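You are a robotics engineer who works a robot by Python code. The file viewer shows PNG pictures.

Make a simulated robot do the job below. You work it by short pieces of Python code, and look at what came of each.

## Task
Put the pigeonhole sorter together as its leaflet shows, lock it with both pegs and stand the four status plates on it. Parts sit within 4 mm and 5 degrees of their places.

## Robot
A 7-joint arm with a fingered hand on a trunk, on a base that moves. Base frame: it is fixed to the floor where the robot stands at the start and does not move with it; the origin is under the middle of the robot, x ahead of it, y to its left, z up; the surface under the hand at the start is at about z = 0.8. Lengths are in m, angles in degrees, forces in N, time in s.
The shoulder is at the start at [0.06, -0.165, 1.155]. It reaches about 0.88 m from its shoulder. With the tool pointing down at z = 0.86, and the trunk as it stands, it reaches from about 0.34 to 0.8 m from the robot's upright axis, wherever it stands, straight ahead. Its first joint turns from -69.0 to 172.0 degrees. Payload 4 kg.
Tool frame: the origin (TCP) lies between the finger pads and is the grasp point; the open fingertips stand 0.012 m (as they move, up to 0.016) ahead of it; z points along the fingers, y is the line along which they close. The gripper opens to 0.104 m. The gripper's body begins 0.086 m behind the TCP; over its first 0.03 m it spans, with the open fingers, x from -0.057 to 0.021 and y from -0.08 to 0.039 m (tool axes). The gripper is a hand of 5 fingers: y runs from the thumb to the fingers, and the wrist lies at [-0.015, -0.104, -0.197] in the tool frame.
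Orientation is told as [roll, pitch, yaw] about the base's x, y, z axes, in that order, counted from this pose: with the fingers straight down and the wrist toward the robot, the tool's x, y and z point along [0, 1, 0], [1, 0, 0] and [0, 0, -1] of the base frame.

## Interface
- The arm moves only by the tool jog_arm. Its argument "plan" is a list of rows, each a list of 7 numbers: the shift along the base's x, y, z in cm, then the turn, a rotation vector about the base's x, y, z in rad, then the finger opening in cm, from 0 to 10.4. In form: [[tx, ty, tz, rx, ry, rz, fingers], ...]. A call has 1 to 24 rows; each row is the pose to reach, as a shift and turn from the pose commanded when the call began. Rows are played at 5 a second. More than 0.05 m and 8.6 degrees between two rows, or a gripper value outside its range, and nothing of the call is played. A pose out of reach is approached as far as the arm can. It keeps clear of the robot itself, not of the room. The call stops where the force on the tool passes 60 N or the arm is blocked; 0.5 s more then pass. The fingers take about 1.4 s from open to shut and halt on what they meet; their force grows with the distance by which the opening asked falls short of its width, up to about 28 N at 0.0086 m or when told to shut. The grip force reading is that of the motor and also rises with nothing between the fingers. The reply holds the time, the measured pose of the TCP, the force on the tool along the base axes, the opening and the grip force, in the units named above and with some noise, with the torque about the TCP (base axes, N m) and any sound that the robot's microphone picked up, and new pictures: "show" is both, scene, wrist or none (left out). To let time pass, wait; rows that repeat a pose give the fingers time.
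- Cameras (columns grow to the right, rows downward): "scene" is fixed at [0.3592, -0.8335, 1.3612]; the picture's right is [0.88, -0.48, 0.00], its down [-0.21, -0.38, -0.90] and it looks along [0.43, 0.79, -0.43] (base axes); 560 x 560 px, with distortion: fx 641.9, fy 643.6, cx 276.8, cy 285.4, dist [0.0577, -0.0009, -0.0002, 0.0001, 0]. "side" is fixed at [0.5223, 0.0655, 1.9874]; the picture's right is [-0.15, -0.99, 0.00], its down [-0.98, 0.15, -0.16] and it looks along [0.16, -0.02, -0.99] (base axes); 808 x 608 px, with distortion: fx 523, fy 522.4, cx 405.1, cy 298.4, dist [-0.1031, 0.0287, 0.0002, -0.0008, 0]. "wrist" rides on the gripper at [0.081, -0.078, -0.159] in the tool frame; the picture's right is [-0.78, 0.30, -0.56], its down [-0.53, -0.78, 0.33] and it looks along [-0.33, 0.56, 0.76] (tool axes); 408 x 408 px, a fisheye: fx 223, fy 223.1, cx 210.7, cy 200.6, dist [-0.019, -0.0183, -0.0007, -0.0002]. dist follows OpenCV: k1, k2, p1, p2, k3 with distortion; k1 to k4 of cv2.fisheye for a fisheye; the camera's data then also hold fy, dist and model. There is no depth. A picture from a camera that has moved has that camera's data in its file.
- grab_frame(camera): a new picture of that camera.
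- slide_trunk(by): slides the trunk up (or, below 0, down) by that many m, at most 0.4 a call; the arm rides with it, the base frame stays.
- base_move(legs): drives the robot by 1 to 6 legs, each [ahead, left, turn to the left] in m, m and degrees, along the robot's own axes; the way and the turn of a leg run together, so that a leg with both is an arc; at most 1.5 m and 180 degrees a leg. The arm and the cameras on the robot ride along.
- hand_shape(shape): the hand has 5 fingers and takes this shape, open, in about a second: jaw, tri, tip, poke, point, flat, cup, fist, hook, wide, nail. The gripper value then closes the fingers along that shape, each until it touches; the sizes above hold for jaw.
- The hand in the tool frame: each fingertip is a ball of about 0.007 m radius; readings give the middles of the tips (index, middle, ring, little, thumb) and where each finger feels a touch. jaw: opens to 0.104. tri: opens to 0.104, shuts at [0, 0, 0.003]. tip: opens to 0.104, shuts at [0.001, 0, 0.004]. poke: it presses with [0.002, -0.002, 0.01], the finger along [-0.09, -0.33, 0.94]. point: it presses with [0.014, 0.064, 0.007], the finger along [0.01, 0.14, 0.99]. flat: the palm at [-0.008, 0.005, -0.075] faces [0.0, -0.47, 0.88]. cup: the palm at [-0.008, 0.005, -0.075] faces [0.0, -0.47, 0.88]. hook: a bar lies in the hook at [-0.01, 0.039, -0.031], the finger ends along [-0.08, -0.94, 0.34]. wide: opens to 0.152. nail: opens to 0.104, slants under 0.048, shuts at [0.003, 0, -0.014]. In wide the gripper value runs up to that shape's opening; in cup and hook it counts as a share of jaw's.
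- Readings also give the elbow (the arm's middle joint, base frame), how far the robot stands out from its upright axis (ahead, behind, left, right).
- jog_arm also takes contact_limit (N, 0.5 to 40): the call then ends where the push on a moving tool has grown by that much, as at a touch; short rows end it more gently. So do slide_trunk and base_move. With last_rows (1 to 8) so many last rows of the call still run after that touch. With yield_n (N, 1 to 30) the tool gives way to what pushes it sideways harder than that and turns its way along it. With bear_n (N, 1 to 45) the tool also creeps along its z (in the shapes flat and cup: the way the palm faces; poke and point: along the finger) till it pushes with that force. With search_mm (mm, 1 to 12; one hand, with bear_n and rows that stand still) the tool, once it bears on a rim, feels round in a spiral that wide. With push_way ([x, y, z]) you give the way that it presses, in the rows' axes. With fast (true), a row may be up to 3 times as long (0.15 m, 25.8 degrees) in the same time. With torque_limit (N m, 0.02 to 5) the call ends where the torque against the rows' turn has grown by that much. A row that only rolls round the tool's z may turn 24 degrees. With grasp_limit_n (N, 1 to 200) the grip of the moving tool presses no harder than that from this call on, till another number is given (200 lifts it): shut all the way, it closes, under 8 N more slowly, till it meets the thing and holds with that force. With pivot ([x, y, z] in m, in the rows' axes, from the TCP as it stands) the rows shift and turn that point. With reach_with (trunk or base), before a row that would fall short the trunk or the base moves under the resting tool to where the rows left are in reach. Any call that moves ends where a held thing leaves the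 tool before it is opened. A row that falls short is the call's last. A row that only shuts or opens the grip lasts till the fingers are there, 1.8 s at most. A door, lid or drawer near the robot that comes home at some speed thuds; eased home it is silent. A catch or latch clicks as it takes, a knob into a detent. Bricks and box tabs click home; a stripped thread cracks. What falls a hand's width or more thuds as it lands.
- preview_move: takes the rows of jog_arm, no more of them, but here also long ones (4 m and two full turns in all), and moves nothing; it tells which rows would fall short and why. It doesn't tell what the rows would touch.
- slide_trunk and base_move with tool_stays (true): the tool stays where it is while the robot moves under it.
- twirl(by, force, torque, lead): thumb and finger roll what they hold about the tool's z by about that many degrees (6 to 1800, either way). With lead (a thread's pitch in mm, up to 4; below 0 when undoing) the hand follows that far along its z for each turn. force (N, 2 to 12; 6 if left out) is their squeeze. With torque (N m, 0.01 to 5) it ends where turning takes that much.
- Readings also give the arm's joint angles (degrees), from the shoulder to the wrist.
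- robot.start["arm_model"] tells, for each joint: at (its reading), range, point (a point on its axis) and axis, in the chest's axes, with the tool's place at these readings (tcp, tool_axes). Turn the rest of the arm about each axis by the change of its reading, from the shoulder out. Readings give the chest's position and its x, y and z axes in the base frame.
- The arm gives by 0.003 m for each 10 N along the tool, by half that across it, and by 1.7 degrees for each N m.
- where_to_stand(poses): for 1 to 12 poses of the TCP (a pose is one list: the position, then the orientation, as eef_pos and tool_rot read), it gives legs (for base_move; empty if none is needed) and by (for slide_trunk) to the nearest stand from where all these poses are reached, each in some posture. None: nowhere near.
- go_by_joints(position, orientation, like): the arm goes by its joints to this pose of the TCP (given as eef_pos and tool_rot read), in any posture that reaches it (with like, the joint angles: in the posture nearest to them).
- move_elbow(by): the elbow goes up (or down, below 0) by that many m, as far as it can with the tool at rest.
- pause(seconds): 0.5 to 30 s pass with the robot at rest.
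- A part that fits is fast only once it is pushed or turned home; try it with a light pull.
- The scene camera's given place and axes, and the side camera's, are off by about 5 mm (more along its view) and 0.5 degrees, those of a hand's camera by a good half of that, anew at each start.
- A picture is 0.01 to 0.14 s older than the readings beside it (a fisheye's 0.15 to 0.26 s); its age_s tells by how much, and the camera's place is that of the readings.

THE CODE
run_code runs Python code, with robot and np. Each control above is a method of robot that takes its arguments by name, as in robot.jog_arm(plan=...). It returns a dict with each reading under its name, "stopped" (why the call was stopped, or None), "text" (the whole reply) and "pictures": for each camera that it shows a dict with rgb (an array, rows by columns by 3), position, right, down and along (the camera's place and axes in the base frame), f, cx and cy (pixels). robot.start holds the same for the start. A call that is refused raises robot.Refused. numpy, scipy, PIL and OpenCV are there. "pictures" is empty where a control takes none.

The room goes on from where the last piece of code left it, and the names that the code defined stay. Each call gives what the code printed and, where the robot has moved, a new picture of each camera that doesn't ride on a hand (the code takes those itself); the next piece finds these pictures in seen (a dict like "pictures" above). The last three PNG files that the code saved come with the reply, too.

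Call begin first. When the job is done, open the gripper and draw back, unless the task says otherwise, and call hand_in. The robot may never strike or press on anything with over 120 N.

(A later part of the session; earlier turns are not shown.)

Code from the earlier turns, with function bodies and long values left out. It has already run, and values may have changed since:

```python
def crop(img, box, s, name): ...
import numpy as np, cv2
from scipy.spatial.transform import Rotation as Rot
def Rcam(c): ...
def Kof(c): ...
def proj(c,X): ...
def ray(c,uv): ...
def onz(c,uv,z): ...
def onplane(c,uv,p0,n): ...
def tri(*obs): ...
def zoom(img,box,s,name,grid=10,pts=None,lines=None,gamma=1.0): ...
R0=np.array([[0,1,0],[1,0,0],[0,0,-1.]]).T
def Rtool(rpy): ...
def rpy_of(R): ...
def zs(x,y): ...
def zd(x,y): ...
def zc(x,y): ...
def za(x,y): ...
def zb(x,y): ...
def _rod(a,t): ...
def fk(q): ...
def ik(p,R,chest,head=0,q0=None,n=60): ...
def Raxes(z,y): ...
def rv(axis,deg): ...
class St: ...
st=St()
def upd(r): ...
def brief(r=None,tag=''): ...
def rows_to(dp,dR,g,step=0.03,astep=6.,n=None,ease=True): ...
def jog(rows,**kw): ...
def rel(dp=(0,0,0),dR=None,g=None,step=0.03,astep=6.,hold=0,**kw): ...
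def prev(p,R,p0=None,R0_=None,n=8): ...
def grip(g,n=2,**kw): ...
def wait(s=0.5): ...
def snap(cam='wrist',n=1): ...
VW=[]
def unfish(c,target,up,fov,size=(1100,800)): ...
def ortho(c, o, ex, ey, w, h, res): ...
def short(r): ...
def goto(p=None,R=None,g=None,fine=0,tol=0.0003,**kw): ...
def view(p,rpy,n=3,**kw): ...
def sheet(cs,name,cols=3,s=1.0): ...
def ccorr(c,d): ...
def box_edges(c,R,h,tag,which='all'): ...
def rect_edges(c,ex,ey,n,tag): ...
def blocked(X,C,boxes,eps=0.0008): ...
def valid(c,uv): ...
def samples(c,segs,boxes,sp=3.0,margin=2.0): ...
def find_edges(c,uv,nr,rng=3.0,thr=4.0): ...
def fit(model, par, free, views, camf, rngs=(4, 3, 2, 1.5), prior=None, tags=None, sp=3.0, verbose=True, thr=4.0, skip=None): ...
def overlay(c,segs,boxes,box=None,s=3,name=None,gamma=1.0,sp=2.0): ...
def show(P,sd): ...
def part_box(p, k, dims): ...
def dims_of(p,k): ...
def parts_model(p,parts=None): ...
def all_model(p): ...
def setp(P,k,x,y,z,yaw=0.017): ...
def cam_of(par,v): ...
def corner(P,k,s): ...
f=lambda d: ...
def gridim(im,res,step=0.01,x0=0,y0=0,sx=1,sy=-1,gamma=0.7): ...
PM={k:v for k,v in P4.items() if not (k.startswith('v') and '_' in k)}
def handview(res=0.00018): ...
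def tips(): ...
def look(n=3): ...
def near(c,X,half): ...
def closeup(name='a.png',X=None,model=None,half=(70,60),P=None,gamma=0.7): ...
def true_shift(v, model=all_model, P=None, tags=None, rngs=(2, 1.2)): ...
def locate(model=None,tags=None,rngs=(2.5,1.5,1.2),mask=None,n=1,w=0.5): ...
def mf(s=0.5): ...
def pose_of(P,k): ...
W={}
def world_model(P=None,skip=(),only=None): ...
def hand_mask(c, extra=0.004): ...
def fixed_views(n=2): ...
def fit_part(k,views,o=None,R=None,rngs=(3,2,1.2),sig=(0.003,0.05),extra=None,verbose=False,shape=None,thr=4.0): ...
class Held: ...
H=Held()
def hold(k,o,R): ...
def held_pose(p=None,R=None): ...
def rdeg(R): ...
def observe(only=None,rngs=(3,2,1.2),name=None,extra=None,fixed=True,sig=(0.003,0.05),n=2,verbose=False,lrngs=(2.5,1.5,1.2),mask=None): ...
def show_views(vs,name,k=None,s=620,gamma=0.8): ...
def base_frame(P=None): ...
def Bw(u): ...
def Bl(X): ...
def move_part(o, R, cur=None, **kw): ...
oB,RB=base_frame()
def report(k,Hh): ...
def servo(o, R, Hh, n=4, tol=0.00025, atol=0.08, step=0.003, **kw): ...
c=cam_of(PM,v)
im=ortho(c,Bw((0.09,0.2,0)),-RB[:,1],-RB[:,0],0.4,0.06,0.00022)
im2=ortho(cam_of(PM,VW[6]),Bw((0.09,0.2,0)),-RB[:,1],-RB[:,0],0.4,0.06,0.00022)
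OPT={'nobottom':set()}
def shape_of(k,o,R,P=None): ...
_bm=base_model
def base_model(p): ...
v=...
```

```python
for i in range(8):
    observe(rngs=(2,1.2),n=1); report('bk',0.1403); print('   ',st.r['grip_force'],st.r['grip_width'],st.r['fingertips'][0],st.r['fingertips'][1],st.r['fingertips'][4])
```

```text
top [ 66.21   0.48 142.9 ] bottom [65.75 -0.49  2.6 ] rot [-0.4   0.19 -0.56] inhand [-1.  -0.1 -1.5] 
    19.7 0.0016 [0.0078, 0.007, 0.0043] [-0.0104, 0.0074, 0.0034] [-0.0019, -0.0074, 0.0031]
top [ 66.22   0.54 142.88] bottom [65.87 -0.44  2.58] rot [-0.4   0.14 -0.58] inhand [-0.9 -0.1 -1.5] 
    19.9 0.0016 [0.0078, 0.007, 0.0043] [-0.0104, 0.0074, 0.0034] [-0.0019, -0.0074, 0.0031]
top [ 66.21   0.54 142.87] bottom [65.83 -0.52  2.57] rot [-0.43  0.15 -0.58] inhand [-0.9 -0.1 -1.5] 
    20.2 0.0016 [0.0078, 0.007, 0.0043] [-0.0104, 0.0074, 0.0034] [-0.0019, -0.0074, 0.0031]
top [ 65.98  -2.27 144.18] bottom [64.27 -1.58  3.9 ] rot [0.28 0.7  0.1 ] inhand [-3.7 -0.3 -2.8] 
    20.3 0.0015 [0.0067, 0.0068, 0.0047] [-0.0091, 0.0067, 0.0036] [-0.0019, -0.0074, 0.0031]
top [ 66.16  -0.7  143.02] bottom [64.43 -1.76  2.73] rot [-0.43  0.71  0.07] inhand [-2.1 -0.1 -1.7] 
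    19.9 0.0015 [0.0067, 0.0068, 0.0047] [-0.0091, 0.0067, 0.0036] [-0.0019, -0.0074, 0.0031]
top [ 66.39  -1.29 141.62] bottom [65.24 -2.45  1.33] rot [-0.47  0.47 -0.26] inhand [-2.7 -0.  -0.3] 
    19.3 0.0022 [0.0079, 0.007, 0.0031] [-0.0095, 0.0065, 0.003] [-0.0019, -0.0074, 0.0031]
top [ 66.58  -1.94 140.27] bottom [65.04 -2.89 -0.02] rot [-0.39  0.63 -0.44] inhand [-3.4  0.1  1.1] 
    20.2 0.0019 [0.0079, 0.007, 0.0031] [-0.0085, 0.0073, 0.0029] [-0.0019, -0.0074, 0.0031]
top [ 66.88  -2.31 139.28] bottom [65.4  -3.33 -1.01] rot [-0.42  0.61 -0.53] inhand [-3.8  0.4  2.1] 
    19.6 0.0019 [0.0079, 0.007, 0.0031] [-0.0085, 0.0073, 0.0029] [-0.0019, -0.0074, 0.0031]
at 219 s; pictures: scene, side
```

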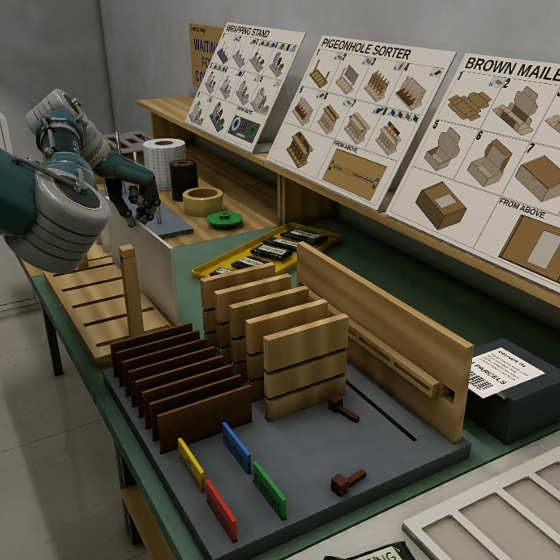

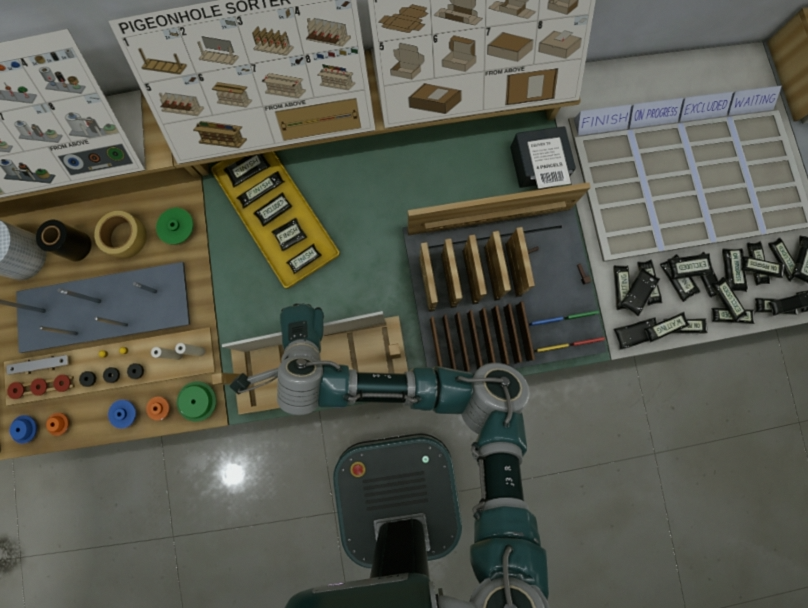

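```python
print(st.r['text'])
v=locate(model=lambda P:([x for x in world_model(P)[0] if not x[4].startswith('bk')],world_model(P)[1]),w=0)
vs=[v]+fixed_views(1)
o=Bw((0.066,0,0.1425)); R=RB@rv((0,0,1),-3)
W['bk']=fit_part('bk',vs,o,R,rngs=(5,4,3,2,1.2),verbose=True); hold('bk',*W['bk']); report('bk',0.1403)
show_views(vs,'a.png','bk')
closeup('b.png',half=(50,45));
```

```text
t: 218.7
eef_pos: [0.656, 0.2529, 0.9638]
tool_rot: [0.6, -2.6, 2.3]
wrist_force: [-0.6, -0.6, -1.4]
mean force: [0.27, -0.54, -1.91]
moment: [-0.04, 0.03, 0.03]
grip_width: 0.0019
grip_force: 19.6
shape: tri
fingertips: [[0.0079, 0.007, 0.0031], [-0.0085, 0.0073, 0.0029], [-0.0248, -0.0041, -0.0665], [-0.0374, -0.0057, -0.0699], [-0.0019, -0.0074, 0.0031]]
touch: [[0.0083, 0.0021, 0.0032], [-0.0107, 0.0032, 0.0033], -, -, [-0.001, -0.0036, 0.0026]]
joint angles: [51.7, 13.5, -73.7, 102.9, 15.9, -91.4, 73.0]
elbow: [0.4682, -0.0778, 1.0997]
trunk travel left (down, up): [-0.798, 0.112]
robot x, y, heading: [0.1411, 0.1456, -0.0]
stands out: [0.561, 0.24, 0.24, 0.289]
chest position: [0.1438, 0.1493, 1.3038]
chest axes: [[1.0, -0.0001, -0.0028], [0.0001, 1.0, 0.001], [0.0028, -0.001, 1.0]]
med|res| per view [(35, 0.44), (27, 0.51), (45, 0.47)]
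top [ 66.3   -1.55 140.93] bottom [56.37 -0.61  0.99] rot [ 0.38  4.06 -0.1 ] inhand [-3.  -0.1  0.4]
at 219 s; pictures: a.png, b.png
```

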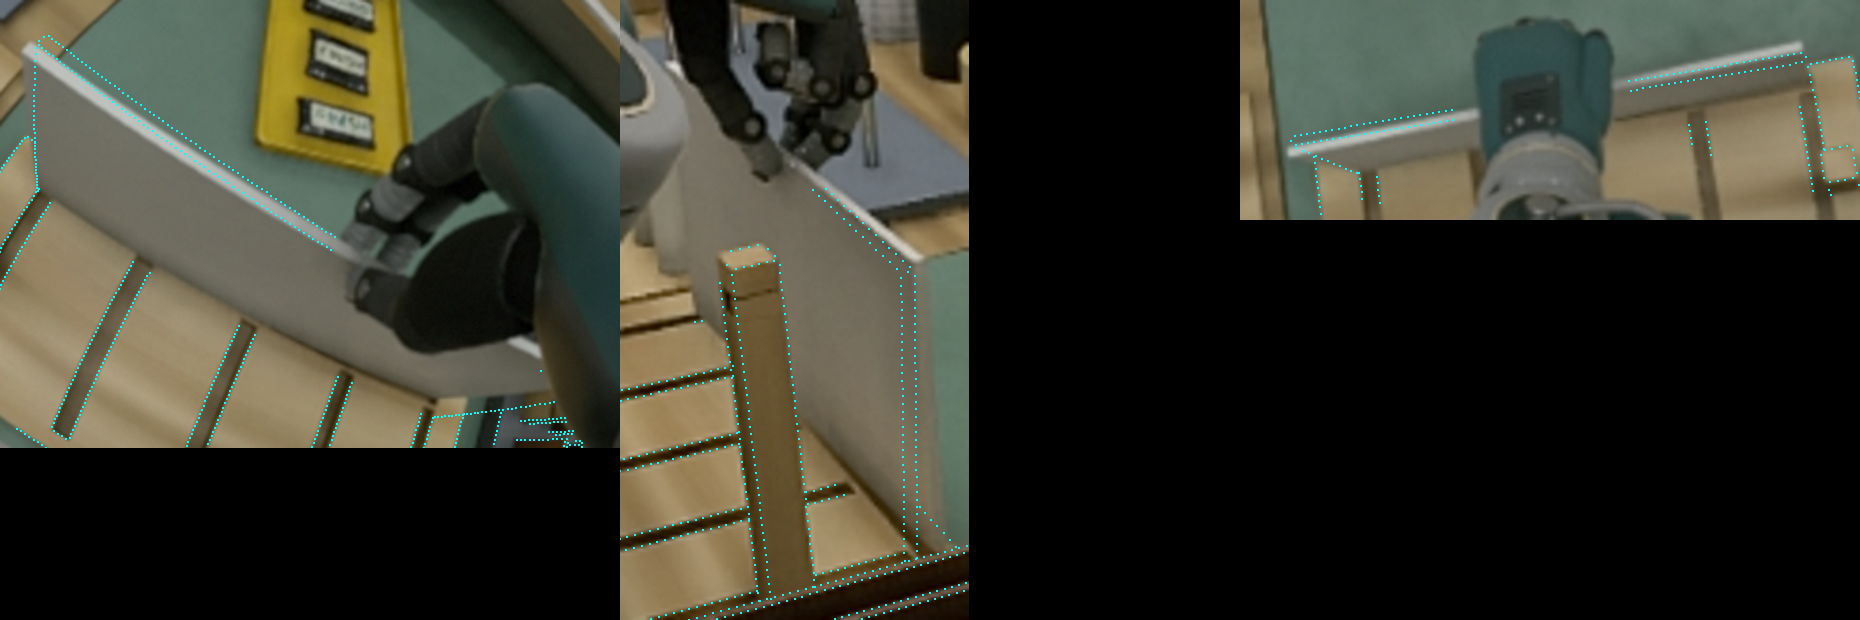

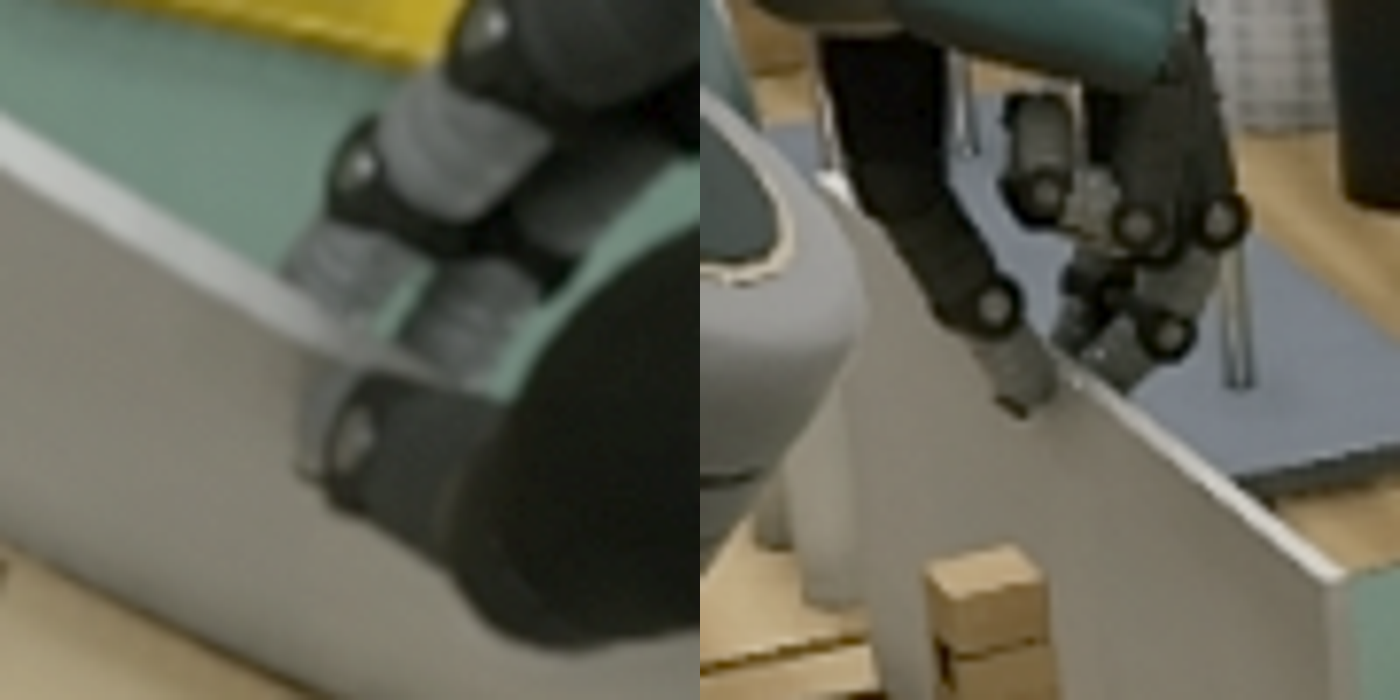

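```python
o=Bw((0.066,0,0.1425)); R=RB@rv((0,0,1),3)
W['bk']=fit_part('bk',vs,o,R,rngs=(4,3,2,1.2),verbose=True); hold('bk',*W['bk']); report('bk',0.1403)
show_views(vs,'a.png','bk')
for L in st.log[-60:]:
    print(L['t'],L['grip_width'],L['grip_force'],np.round(np.array(L['fingertips'])[[0,1,4]].ravel()*1000,1))
```

```text
med|res| per view [(146, 0.11), (65, 0.14), (92, 0.07)]
top [ 66.12   0.24 143.02] bottom [64.48  0.04  2.73] rot [-0.07  0.67  2.32] inhand [-1.2 -0.2 -1.7] 
156.8 0.0131 0.1 [  8.9  12.9   4.6  -9.6  13.3   4.1   0.5 -13.6   2.9]
157.3 0.0131 0.1 [  8.9  12.9   4.6  -9.6  13.3   4.1   0.5 -13.6   2.9]
157.8 0.0131 0.0 [  8.9  12.9   4.6  -9.6  13.3   4.1   0.5 -13.6   2.9]
158.3 0.0131 0.0 [  8.9  12.9   4.6  -9.6  13.3   4.1   0.5 -13.6   2.9]
159.1 0.0131 0.0 [  8.9  12.9   4.6  -9.6  13.3   4.1   0.5 -13.6   2.9]
159.6 0.0131 0.0 [  8.9  12.9   4.6  -9.6  13.3   4.1   0.5 -13.6   2.9]
160.1 0.0131 0.0 [  8.9  12.9   4.6  -9.6  13.3   4.1   0.5 -13.6   2.9]
161.1 0.0131 0.0 [  8.9  12.9   4.6  -9.6  13.3   4.1   0.5 -13.6   2.9]
162.5 0.0131 0.0 [  8.9  12.9   4.6  -9.6  13.3   4.1   0.5 -13.6   2.9]
163.0 0.0131 0.1 [  8.9  12.9   4.6  -9.6  13.3   4.1   0.5 -13.6   2.9]
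165.5 0.0131 0.1 [  8.9  12.9   4.6  -9.6  13.3   4.1   0.5 -13.6   2.9]
166.0 0.0131 0.1 [  8.9  12.9   4.6  -9.6  13.3   4.1   0.5 -13.6   2.9]
166.5 0.0131 0.1 [  8.9  12.9   4.6  -9.6  13.3   4.1   0.5 -13.6   2.9]
168.0 0.003 20.5 [  7.4   8.1   3.2 -10.5   7.7   3.    0.4  -7.1   2.3]
168.6 0.003 20.6 [  7.4   8.1   3.2 -10.5   7.7   3.   -0.9  -7.    1.8]
169.9 0.0029 19.8 [  7.4   8.1   3.2 -10.5   8.4   3.8  -0.9  -7.    1.8]
170.4 0.0023 20.3 [  7.4   8.1   3.2 -10.6   8.2   2.8  -1.8  -8.3   1.9]
171.9 0.0038 19.9 [  6.7   7.6   3.5 -11.8   7.4   3.1  -1.8  -8.2   2.2]
172.4 0.0038 20.2 [  6.7   7.6   3.5 -11.8   7.4   3.1  -1.8  -8.2   2.2]
172.9 0.0038 19.9 [  6.7   7.6   3.5 -11.8   7.4   3.1  -1.8  -8.2   2.2]
173.4 0.0038 20.3 [  6.7   7.6   3.5 -11.8   7.4   3.1  -1.8  -8.2   2.2]
183.4 0.0029 19.6 [  6.7   7.6   3.5 -11.5   7.1   2.9  -1.6  -8.4   2.9]
183.9 0.0029 20.3 [  6.7   7.6   3.5 -11.5   7.1   2.9  -1.6  -8.4   2.9]
184.5 0.0029 19.7 [  6.7   7.6   3.5 -11.5   7.1   2.9  -1.6  -8.4   2.9]
185.7 0.0029 19.9 [  6.7   7.6   3.5 -11.5   7.1   2.9  -1.6  -8.4   2.9]
187.4 0.0029 20.2 [  6.7   7.6   3.5 -11.5   7.1   2.9  -1.6  -8.4   2.9]
187.9 0.0029 19.9 [  6.7   7.6   3.5 -11.5   7.1   2.9  -1.6  -8.4   2.9]
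188.4 0.0029 20.2 [  6.7   7.6   3.5 -11.5   7.1   2.9  -1.6  -8.4   2.9]
191.6 0.0029 19.9 [  6.7   7.6   3.5 -11.5   7.1   2.9  -1.6  -8.4   2.9]
192.1 0.0029 19.5 [  6.7   7.6   3.5 -11.5   7.1   2.9  -1.6  -8.4   2.9]
192.6 0.0024 19.9 [ 6.9  5.7  2.5 -8.6  7.5  3.5 -2.3 -8.4  2.2]
196.2 0.003 20.1 [  8.8   6.8   3.2 -10.3   8.    2.6  -2.   -7.8   2.3]
200.3 0.0023 20.4 [  8.2   6.8   2.9 -10.4   7.5   2.7  -1.9  -7.4   3.1]
203.1 0.0023 19.1 [  8.2   6.8   2.9 -10.4   7.5   2.7  -1.9  -7.4   3.1]
204.9 0.0023 20.0 [  8.2   6.8   2.9 -10.4   7.5   2.7  -1.9  -7.4   3.1]
205.4 0.0023 20.2 [  8.2   6.8   2.9 -10.4   7.5   2.7  -1.9  -7.4   3.1]
206.5 0.0023 19.8 [  8.2   6.8   2.9 -10.4   7.5   2.7  -1.9  -7.4   3.1]
207.0 0.0023 20.1 [  8.2   6.8   2.9 -10.4   7.5   2.7  -1.9  -7.4   3.1]
207.5 0.0023 19.2 [  8.2   6.8   2.9 -10.4   7.5   2.7  -1.9  -7.4   3.1]
208.0 0.0023 20.0 [  8.2   6.8   2.9 -10.4   7.5   2.7  -1.9  -7.4   3.1]
208.8 0.0023 19.6 [  8.2   6.8   2.9 -10.4   7.5   2.7  -1.9  -7.4   3.1]
209.3 0.0023 19.5 [  8.2   6.8   2.9 -10.4   7.5   2.7  -1.9  -7.4   3.1]
210.2 0.0023 19.6 [  8.2   6.8   2.9 -10.4   7.5   2.7  -1.9  -7.4   3.1]
210.7 0.0023 20.2 [  8.2   6.8   2.9 -10.4   7.5   2.7  -1.9  -7.4   3.1]
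211.1 0.0023 20.1 [  8.2   6.8   2.9 -10.4   7.5   2.7  -1.9  -7.4   3.1]
211.6 0.0023 19.7 [  8.2   6.8   2.9 -10.4   7.5   2.7  -1.9  -7.4   3.1]
212.1 0.0023 19.8 [  8.2   6.8   2.9 -10.4   7.5   2.7  -1.9  -7.4   3.1]
212.6 0.0023 19.4 [  8.2   6.8   2.9 -10.4   7.5   2.7  -1.9  -7.4   3.1]
213.1 0.0023 19.6 [  8.2   6.8   2.9 -10.4   7.5   2.7  -1.9  -7.4   3.1]
213.6 0.0023 20.1 [  8.2   6.8   2.9 -10.4   7.5   2.7  -1.9  -7.4   3.1]
214.2 0.0024 19.9 [ 8.2  6.8  2.9 -8.4  6.9  3.1 -1.9 -7.4  3.1]
214.7 0.0016 19.9 [  7.8   7.    4.3 -10.4   7.4   3.4  -1.9  -7.4   3.1]
215.2 0.0016 19.7 [  7.8   7.    4.3 -10.4   7.4   3.4  -1.9  -7.4   3.1]
215.7 0.0016 19.9 [  7.8   7.    4.3 -10.4   7.4   3.4  -1.9  -7.4   3.1]
216.2 0.0016 20.2 [  7.8   7.    4.3 -10.4   7.4   3.4  -1.9  -7.4   3.1]
216.7 0.0015 20.3 [ 6.7  6.8  4.7 -9.1  6.7  3.6 -1.9 -7.4  3.1]
217.2 0.0015 19.9 [ 6.7  6.8  4.7 -9.1  6.7  3.6 -1.9 -7.4  3.1]
217.7 0.0022 19.3 [ 7.9  7.   3.1 -9.5  6.5  3.  -1.9 -7.4  3.1]
218.2 0.0019 20.2 [ 7.9  7.   3.1 -8.5  7.3  2.9 -1.9 -7.4  3.1]
218.7 0.0019 19.6 [ 7.9  7.   3.1 -8.5  7.3  2.9 -1.9 -7.4  3.1]
at 219 s; pictures: a.png
```

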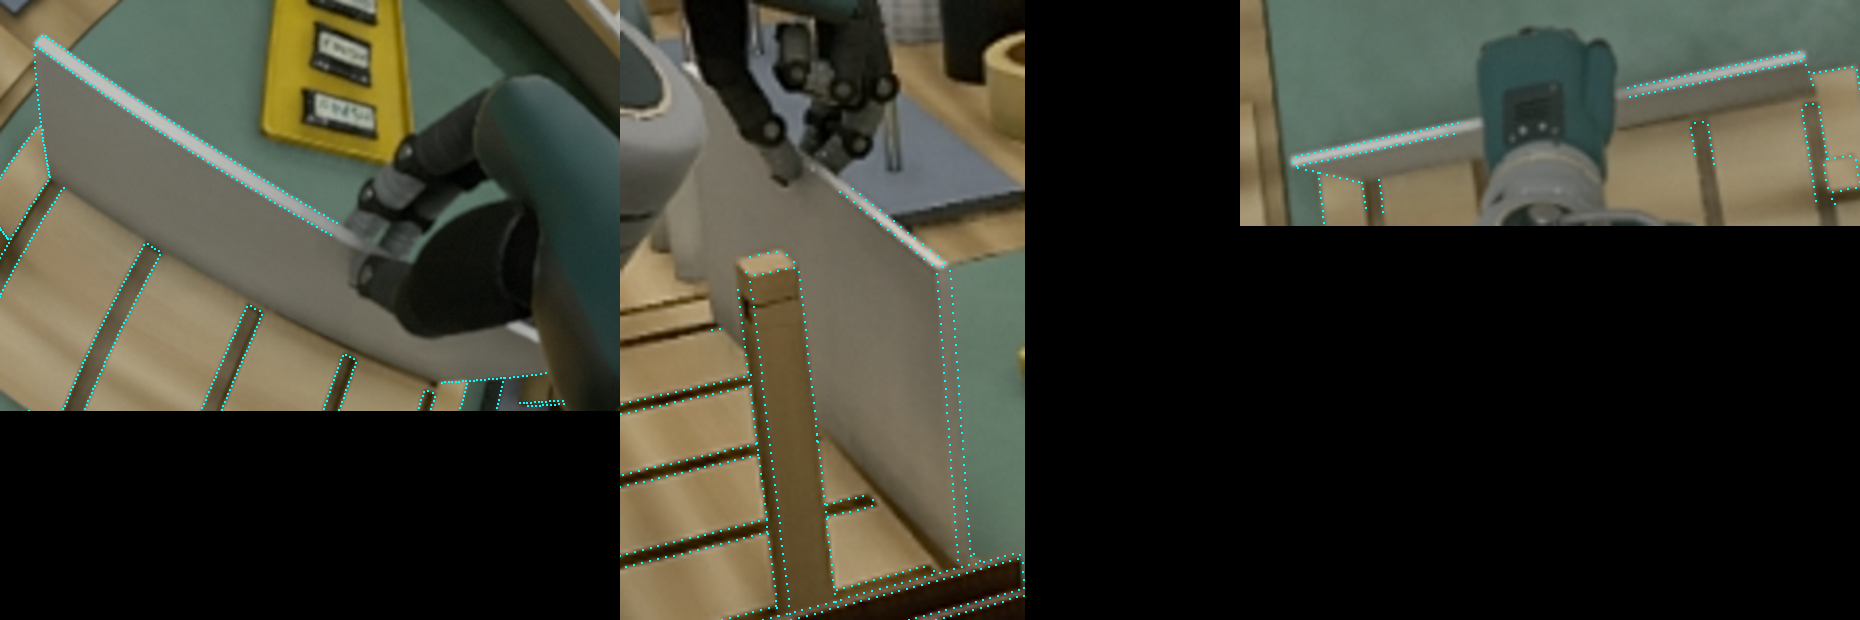

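```python
def fit_quality(k,views,o,R,shape=None):
    shape=shape or shape_of
    s,b=shape(k,o,R,PM); _,occ=world_model(skip=(k,)); tot=0;good=0
    for v in views:
        c=cam_of(PM,v); I,T,uv,nr=samples(c,s,b+occ,3.0)
        if len(I)==0: continue
        off,g,ok=find_edges(c,uv,nr,1.2,4.0); tot+=len(I); good+=(ok&(np.abs(off)<0.5)).sum()
    return good/max(tot,1)
def observe(only=None,rngs=(2.5,1.5,1.2),name=None,extra=None,fixed=True,sig=(0.003,0.05),n=1,verbose=False,lrngs=(2.5,1.5),mask=None,w=0.5,qmin=0.6):
    k=H.k
    if w: wait(w)
    W[k]=held_pose()
    def mdl(P):
        s,b=world_model(P,only=only); return [x for x in s if not x[4].startswith(k)],b
    v=locate(model=mdl,w=0,n=n,rngs=lrngs,mask=mask)
    vs=[v]+(fixed_views(n) if fixed else [])
    o0,R0_=held_pose(st.tp,st.tR)
    o,R=fit_part(k,vs,o0,R0_,rngs=rngs,extra=extra,sig=sig,verbose=verbose); q=fit_quality(k,vs,o,R)
    if q<qmin:
        cands=[]
        for a in np.arange(-4,4.1,0.5):
            for b in np.arange(-3,3.1,1.0):
                dR=st.tR@rv((0,0,1),a)@rv((1,0,0),b)@st.tR.T; oo=st.tp+dR@(o0-st.tp)
                cands.append((fit_quality(k,vs[:2],oo,dR@R0_),oo,dR@R0_))
        cands.sort(key=lambda x:-x[0])
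        for _,oo,RR in cands[:3]:
            o2,R2=fit_part(k,vs,oo,RR,rngs=rngs,extra=extra,sig=sig); q2=fit_quality(k,vs,o2,R2)
            if q2>q: o,R,q=o2,R2,q2
    W[k]=(o,R); hold(k,o,R); st.vs=vs; st.q=q
    if name: show_views(vs,name,k)
    return o,R
def report(k,Hh):
    o,R=W[k]; b=o-R[:,2]*Hh
    print('t',st.r['t'],'top',np.round(Bl(o)*1000,1),'foot',np.round(Bl(b)*1000,2),'rot',rdeg(base_frame()[1].T@R),'inhand',np.round(H.t*1000,1),'q',round(st.q,2),'F',st.r.get('mean force'))
def foot_err(tb,Hh):
    o,R=W[H.k]; return Bl(o-R[:,2]*Hh)-np.array(tb),rdeg(base_frame()[1].T@R)
def foot_move(tb,Hh,tilt_tol=0.6,yaw_tol=0.06,step=0.003,**kw):
    o,R=W[H.k]; RB=base_frame()[1]; a=rdeg(RB.T@R); keep=a*np.array([abs(a[0])<tilt_tol/2,abs(a[1])<tilt_tol,abs(a[2])<yaw_tol])
    Rn=RB@Rot.from_rotvec(np.radians(keep)).as_matrix()
    return move_part(Bw(tb)+Rn[:,2]*Hh,Rn,step=step,**kw)
tb=np.array([PM['gbu'],0,0.003]); Hk=0.1403
for i in range(8):
    foot_move(tb,Hk,hold=1); observe(); report('bk',Hk); e,a=foot_err(tb,Hk)
    if abs(e[0])<0.0004 and abs(e[1])<0.0005 and abs(a[2])<0.13: break
else: raise RuntimeError('not aligned')
rel((0,0,-0.006),step=0.0008,contact_limit=3); brief(); observe(name='a.png'); report('bk',Hk)
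```

```text
t 219.9 top [ 66.1  -0.8 143. ] foot [66.32 -1.13  2.73] rot [-0.15 -0.09 -0.29] inhand [-1.3 -0.3 -1.8] q 0.94 F [-0.04, 0.01, -2.07]
t 221.2 top [ 65.8   1.6 143.2] foot [66.12  1.4   2.86] rot [-0.08 -0.13 -0.43] inhand [-1.  -0.1 -1.5] q 0.89 F [0.13, -0.23, -1.51]
t 222.4 top [ 64.8  -0.2 143.8] foot [65.22  0.16  3.51] rot [ 0.15 -0.18  0.04] inhand [-1.5 -0.3 -2. ] q 0.91 F [0.2, -0.01, -1.93]
t 223.4 top [ 65.   -0.7 143.6] foot [65.46 -0.58  3.28] rot [ 0.03 -0.17  0.03] inhand [-1.4 -0.3 -1.8] q 0.91 F [-0.2, 0.33, -1.72]
t 224.5 top [ 65.3   0.3 142.3] foot [65.73  0.38  1.99] rot [ 0.04 -0.16  0.03] inhand [-1.3 -0.4 -2. ] q 0.92 F [-0.19, -0.42, -1.78]
 p [0.6557, 0.2526, 0.9583] rot [0.6, -3.3, 0.7] F [-0.3, 0.0, -2.0] M [-0.02, -0.03, -0.02] w 0.0019 gf 20.3 | touch: [[0.0079, 0.001, 0.0025], [-0.0097, 0.0031, 0.003], -, -, [-0.0003, -0.0029, 0.0027]] ; joints allow a turn about the tool's z of: [40.0, -230.0]
t 227.0 top [ 65.7   0.1 136.9] foot [65.58  0.42 -3.44] rot [0.12 0.05 0.06] inhand [-1.2 -0.3 -1.9] q 0.91 F [-0.01, 0.04, -1.77]
at 227 s; pictures: scene, side, a.png
```

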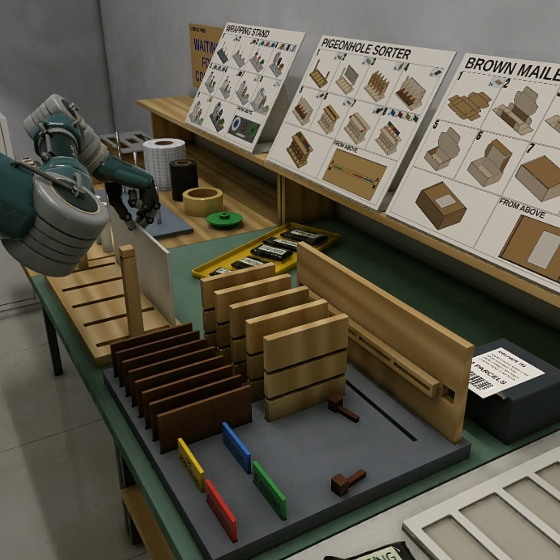

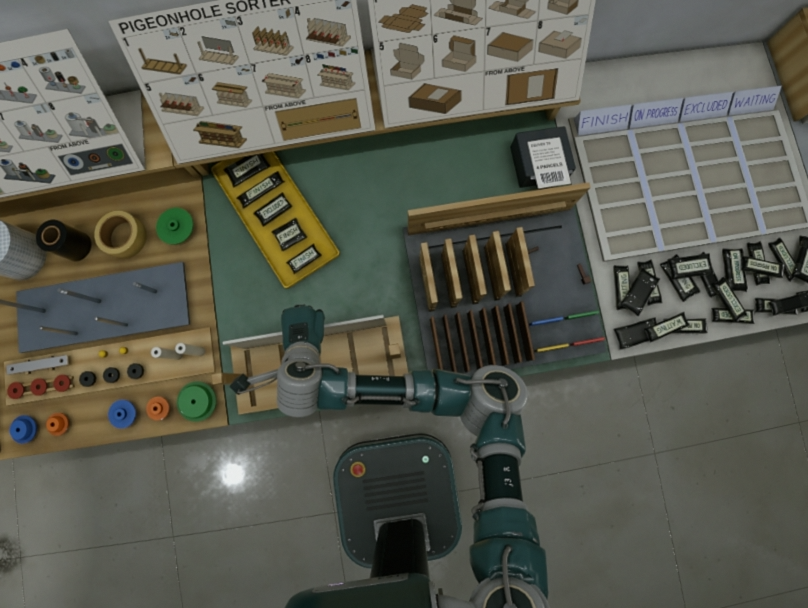

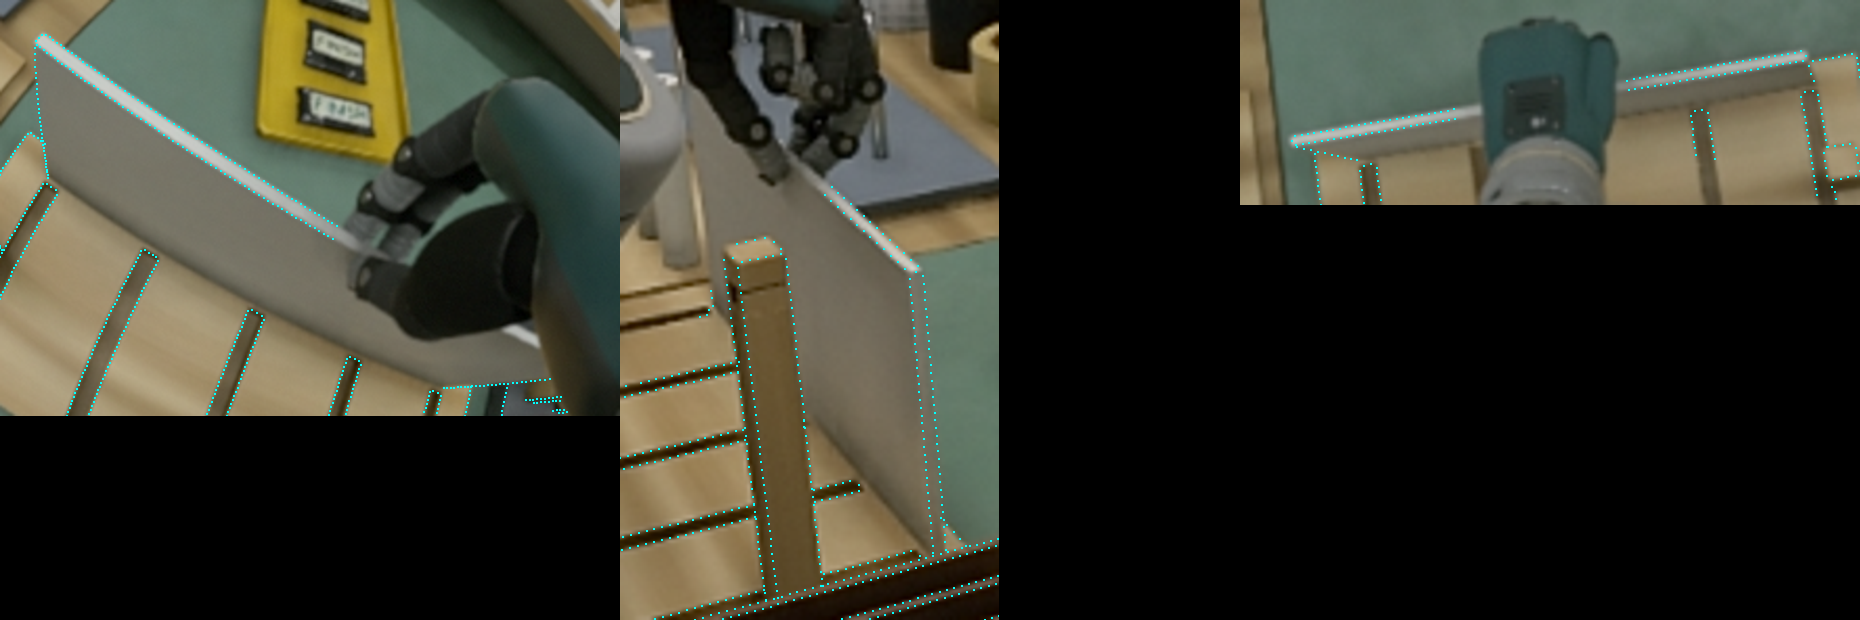

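```python
r=rel((0,0,-0.016),step=0.0008,contact_limit=4); brief(); observe(); report('bk',Hk)
```

```text
p [0.655, 0.2514, 0.95] rot [0.6, -3.3, 0.7] F [-1.7, 0.9, -1.2] M [0.02, 0.04, 0.0] w 0.002 gf 19.5 | touch: [[0.0081, 0.0026, 0.0036], [-0.0095, 0.0031, 0.0029], -, -, [-0.0009, -0.0033, 0.0031]] ; joints allow a turn about the tool's z of: [40.0, -230.0] ; stopped in row 13: the force on the tool changed by as much as was asked; the commanded pose now lies on the row's line, as far along as the tool got
t 230.7 top [ 65.5  -0.2 129.8] foot [ 65.52   0.19 -10.54] rot [0.16 0.01 0.03] inhand [-1.1 -0.3 -1.9] q 0.94 F [0.19, 0.08, -0.63]
at 231 s; pictures: scene, side
```

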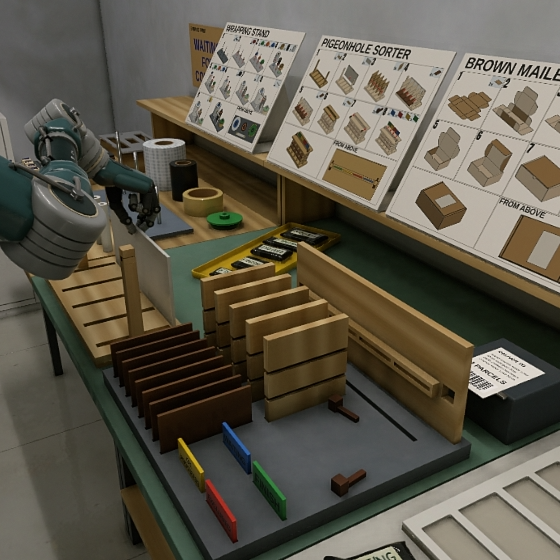

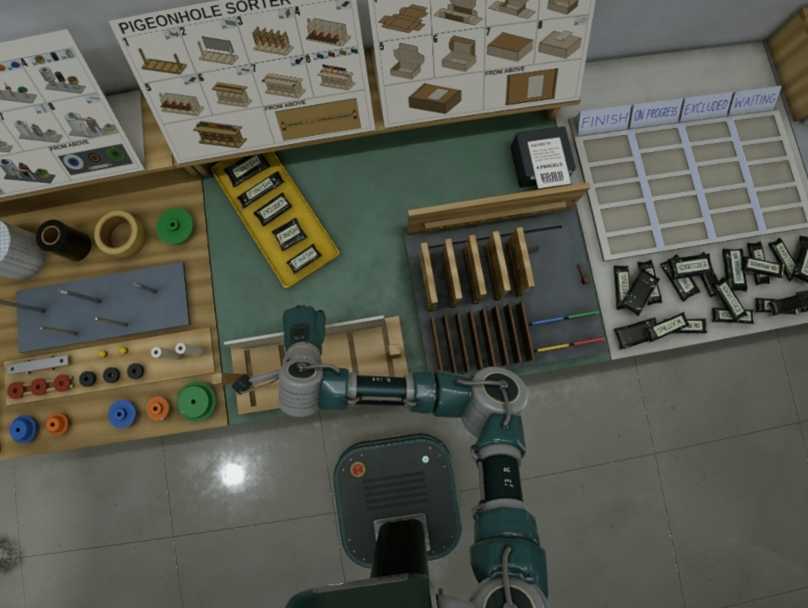

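```python
rel((0,0,-0.002),step=0.0005); observe(); report('bk',Hk)
rel((0,0,0.0015),step=0.0005); print(mf())
grip(2.0); brief(); rel((0,0,0.05),step=0.01)
def free_fit(k,name=None,rngs=(3,2,1.2),n=2,Hh=0.14,only=None):
    wait(0.5)
    def mdl(P):
        s,b=world_model(P,only=only); return [x for x in s if not x[4].startswith(k)],b
    v=locate(model=mdl,w=0,n=n); vs=[v]+fixed_views(n); W[k]=fit_part(k,vs,rngs=rngs); st.q=fit_quality(k,vs,*W[k]); st.vs=vs
    o,R=W[k]; print(k,'top',np.round(Bl(o)*1000,1),'foot',np.round(Bl(o-R[:,2]*Hh)*1000,1),'rot',rdeg(base_frame()[1].T@R),'q',round(st.q,2))
    if name: show_views(vs,name,k)
H.k=None
free_fit('bk','a.png',Hh=Hk)
```

```text
t 232.1 top [ 65.8  -0.3 129.8] foot [ 65.52   0.24 -10.51] rot [0.21 0.1  0.06] inhand [-0.8 -0.1 -2.1] q 0.92 F [0.11, -2.23, 3.03]
[ 0.16 -3.08  1.03]
 p [0.655, 0.2516, 0.9496] rot [0.6, -3.4, 0.6] F [-0.2, 0.5, 0.6] M [0.02, 0.0, -0.02] w 0.0215 gf 0.1 | mean force: [-0.18, -0.36, -0.14] ; joints allow a turn about the tool's z of: [40.0, -230.0]
bk top [ 65.5   0.3 129.6] foot [ 65.5   0.5 -10.7] rot [ 0.09 -0.01  0.04] q 0.94
at 238 s; pictures: scene, side, a.png
```

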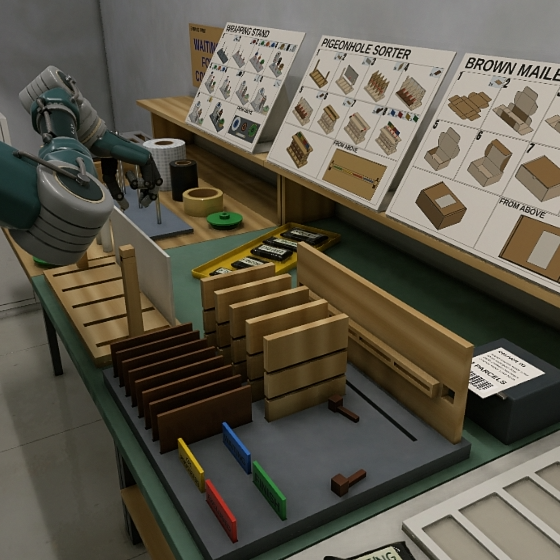

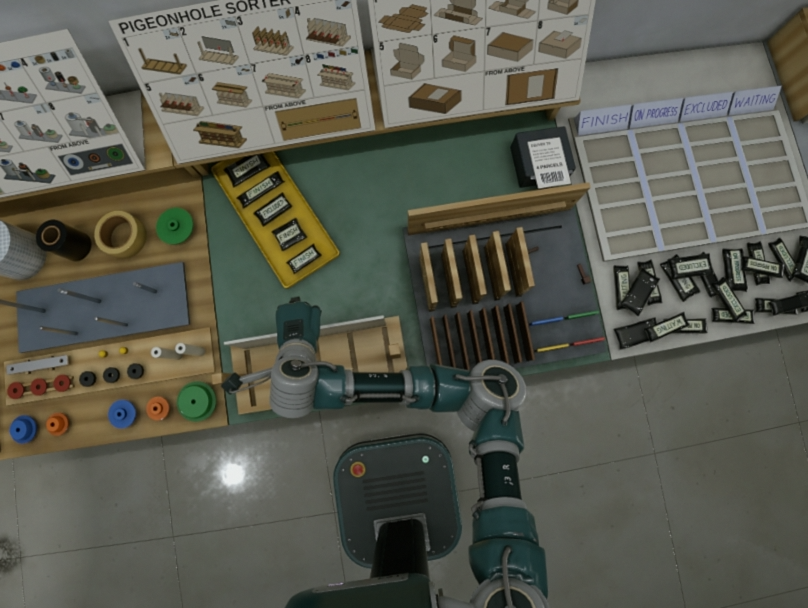

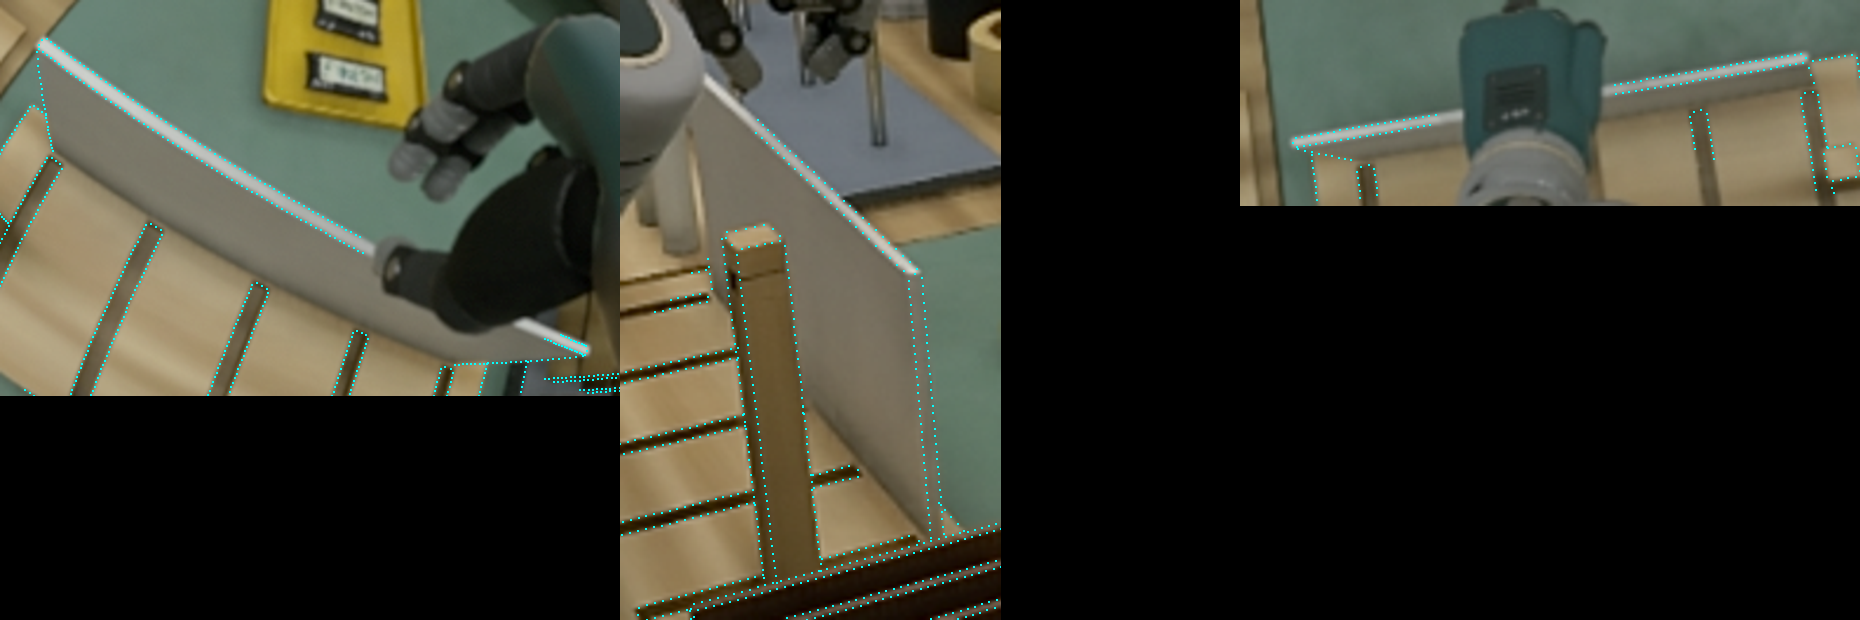

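```python
OPT['nobottom']={'bk'}|{f'dv{i}' for i in range(5)}|{f'sh{i}' for i in range(8)}|{'tp'}|{f'pl{c}' for c in 'gyrb'}
def goto_true(p,R,step=0.004,n=2,tol=0.0006,g=None,**kw):
    p=np.array(p,float)
    for i in range(n):
        locate(**kw)
        e=p-st.tp; a=np.degrees(Rot.from_matrix(R@st.tR.T).magnitude())
        if np.abs(e).max()<tol and a<0.4: break
        r=rel(e,R@st.tR.T,step=step,hold=1,g=g)
        if r['stopped'] or short(r): brief(r,'!!'); raise RuntimeError('move did not complete')
    else: locate(**kw)
_locate=locate
def locate(model=None,**kw): return _locate(model=model or (lambda P:world_model(P)),**kw)
def div_grasp_pose(k,du,depth=0.014):
    o,R=W[k]; yaw=rdeg(R)[2]
    return o+R@np.array([du,0,-depth]),Rtool((0,0,90+yaw))
rel((0,0,0.08))
p,R=div_grasp_pose('dv0',0.036)
goto(p+[0,0,0.12],R,g=2.4); print(st.r['joint angles'],st.r['elbow'])
goto(p+[0,0,0.035],R,step=0.015); goto_true(p+[0,0,0.03],R); print(st.tp-p,rpy_of(st.tR),st.r['joint angles'],st.r['elbow'])
r=rel(p-st.tp,step=0.003,contact_limit=4); brief(); locate(); print(st.tp-p)
closeup(model=world_model());
```

```text
[69.7, 34.9, -57.0, 59.7, 99.8, -87.1, -71.6] [0.4776, -0.1944, 1.2123]
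[ 0.0001 -0.      0.0298] [ 0.0845 -0.041  91.25  ] [63.4, 32.5, -58.7, 54.1, 98.8, -80.8, -78.9] [0.4702, -0.1827, 1.1805]
 p [0.7701, -0.0129, 0.9392] rot [0.1, 0.0, 91.2] F [-0.3, 0.2, -1.5] M [0.02, 0.02, -0.02] w 0.025 gf 0.0 | joints allow a turn about the tool's z of: [230.0, -30.0]
[0.     0.0004 0.0011]
at 250 s; pictures: scene, side, a.png
```

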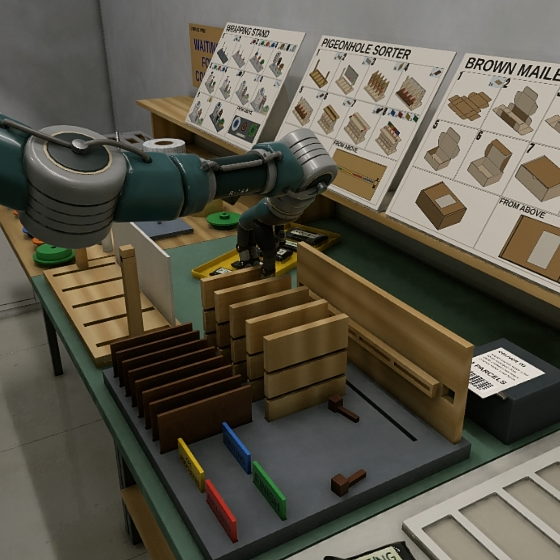

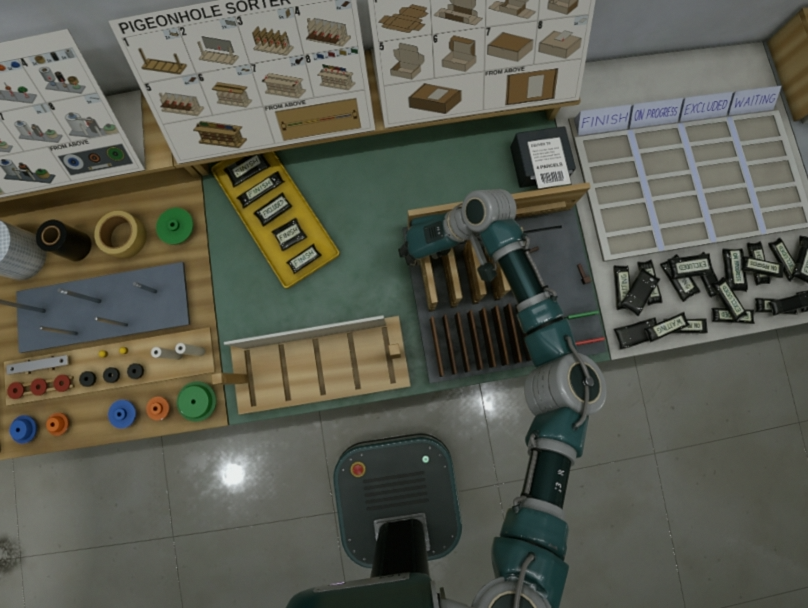

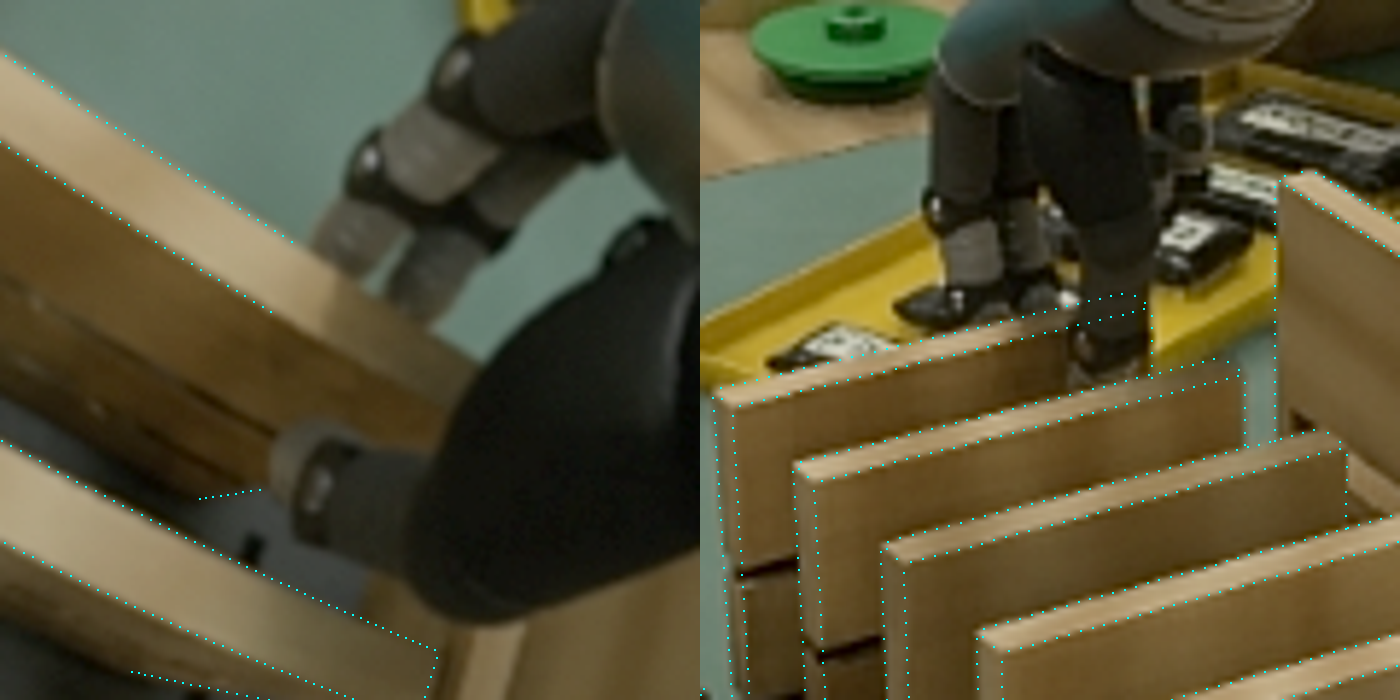

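```python
Hd=0.140; PM['dT']=0.012; PM['dH']=Hd
grip(0.0,n=2,grasp_limit_n=200); brief(); print(st.r['fingertips'])
hold('dv0',*W['dv0'])
rel((0,0,0.005),step=0.001); observe(); report('dv0',Hd)
rel((0,0,0.02),step=0.003); observe(); report('dv0',Hd); brief()
rel((0,0,0.19),step=0.012); 
for i in range(6):
    observe(w=1.0); report('dv0',Hd)
brief(); show_views(st.vs,'a.png','dv0')
```

```text
p [0.7697, -0.0129, 0.9387] rot [0.1, -0.1, 91.3] F [-0.2, 0.1, -0.1] M [0.01, 0.02, 0.02] w 0.0074 gf 27.7 | mean force: [-0.21, 0.0, 0.11] ; touch: [[0.0075, 0.0054, 0.0036], [-0.0112, 0.0062, 0.0027], -, -, [-0.0006, -0.0058, 0.0017]] ; joints allow a turn about the tool's z of: [230.0, -30.0]
[[0.0072, 0.0098, 0.0039], [-0.0108, 0.0106, 0.003], [-0.0255, -0.0067, -0.0629], [-0.0356, -0.0064, -0.0691], [0.0002, -0.011, 0.0018]]
t 254.1 top [ 139.4 -266.9  132.6] foot [ 141.15 -266.72   -7.41] rot [ 0.09 -0.73  0.3 ] inhand [ 36.5  -0.6 -12.8] q 0.86 F [-0.04, 0.08, -1.14]
t 256.4 top [ 139.  -269.1  151.8] foot [ 142.61 -264.97   11.94] rot [ 1.65 -1.5   2.27] inhand [ 36.3  -2.  -11.6] q 0.61 F [-0.28, -0.21, -1.15]
 p [0.7703, -0.0131, 0.9622] rot [0.0, 0.0, 91.2] F [-0.1, 0.2, -0.4] M [-0.01, -0.06, 0.0] w 0.0064 gf 27.7 | mean force: [-0.28, -0.21, -1.15] ; touch: [[0.0085, 0.005, 0.0037], [-0.0101, 0.0066, 0.002], -, -, [-0.0011, -0.0068, 0.0011]]
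t 261.1 top [ 139.6 -268.7  339.8] foot [ 143.35 -261.55  200.07] rot [ 2.91 -1.54  0.87] inhand [ 36.4  -1.5 -10.8] q 0.19 F [0.35, -0.08, -0.96]
t 262.1 top [ 140.4 -268.4  339.3] foot [ 141.94 -264.49  199.33] rot [ 1.6  -0.63  0.08] inhand [ 35.5  -0.9 -10.3] q 0.21 F [0.06, -0.2, -1.06]
t 263.1 top [ 140.4 -269.1  338.7] foot [ 143.09 -262.47  198.91] rot [ 2.73 -1.11  0.07] inhand [35.6 -1.8 -9.7] q 0.15 F [0.23, -0.13, -1.18]
t 264.1 top [ 141.5 -265.2  339. ] foot [ 144.61 -253.78  199.51] rot [ 4.72 -1.12 -4.18] inhand [ 34.5   2.1 -10. ] q 0.23 F [0.33, 0.04, -1.49]
t 265.1 top [ 141.7 -267.5  338.7] foot [ 142.81 -263.55  198.8 ] rot [ 1.63 -0.43 -1.26] inhand [34.2 -0.1 -9.8] q 0.18 F [-0.09, 0.01, -1.26]
t 266.1 top [ 143.1 -268.6  338.7] foot [ 144.87 -269.43  198.67] rot [-0.38 -0.71  3.99] inhand [33.1 -1.3 -9.7] q 0.25 F [0.02, 0.3, -1.48]
 p [0.7708, -0.014, 1.1514] rot [0.1, 0.0, 91.2] F [-0.1, 0.2, -1.0] M [0.02, -0.03, 0.0] w 0.0057 gf 28.3 | mean force: [0.02, 0.3, -1.48] ; touch: [[0.0058, 0.006, 0.0042], [-0.0098, 0.004, 0.0023], -, -, [-0.0018, -0.0073, 0.0029]]
at 266 s; pictures: scene, side, a.png
```

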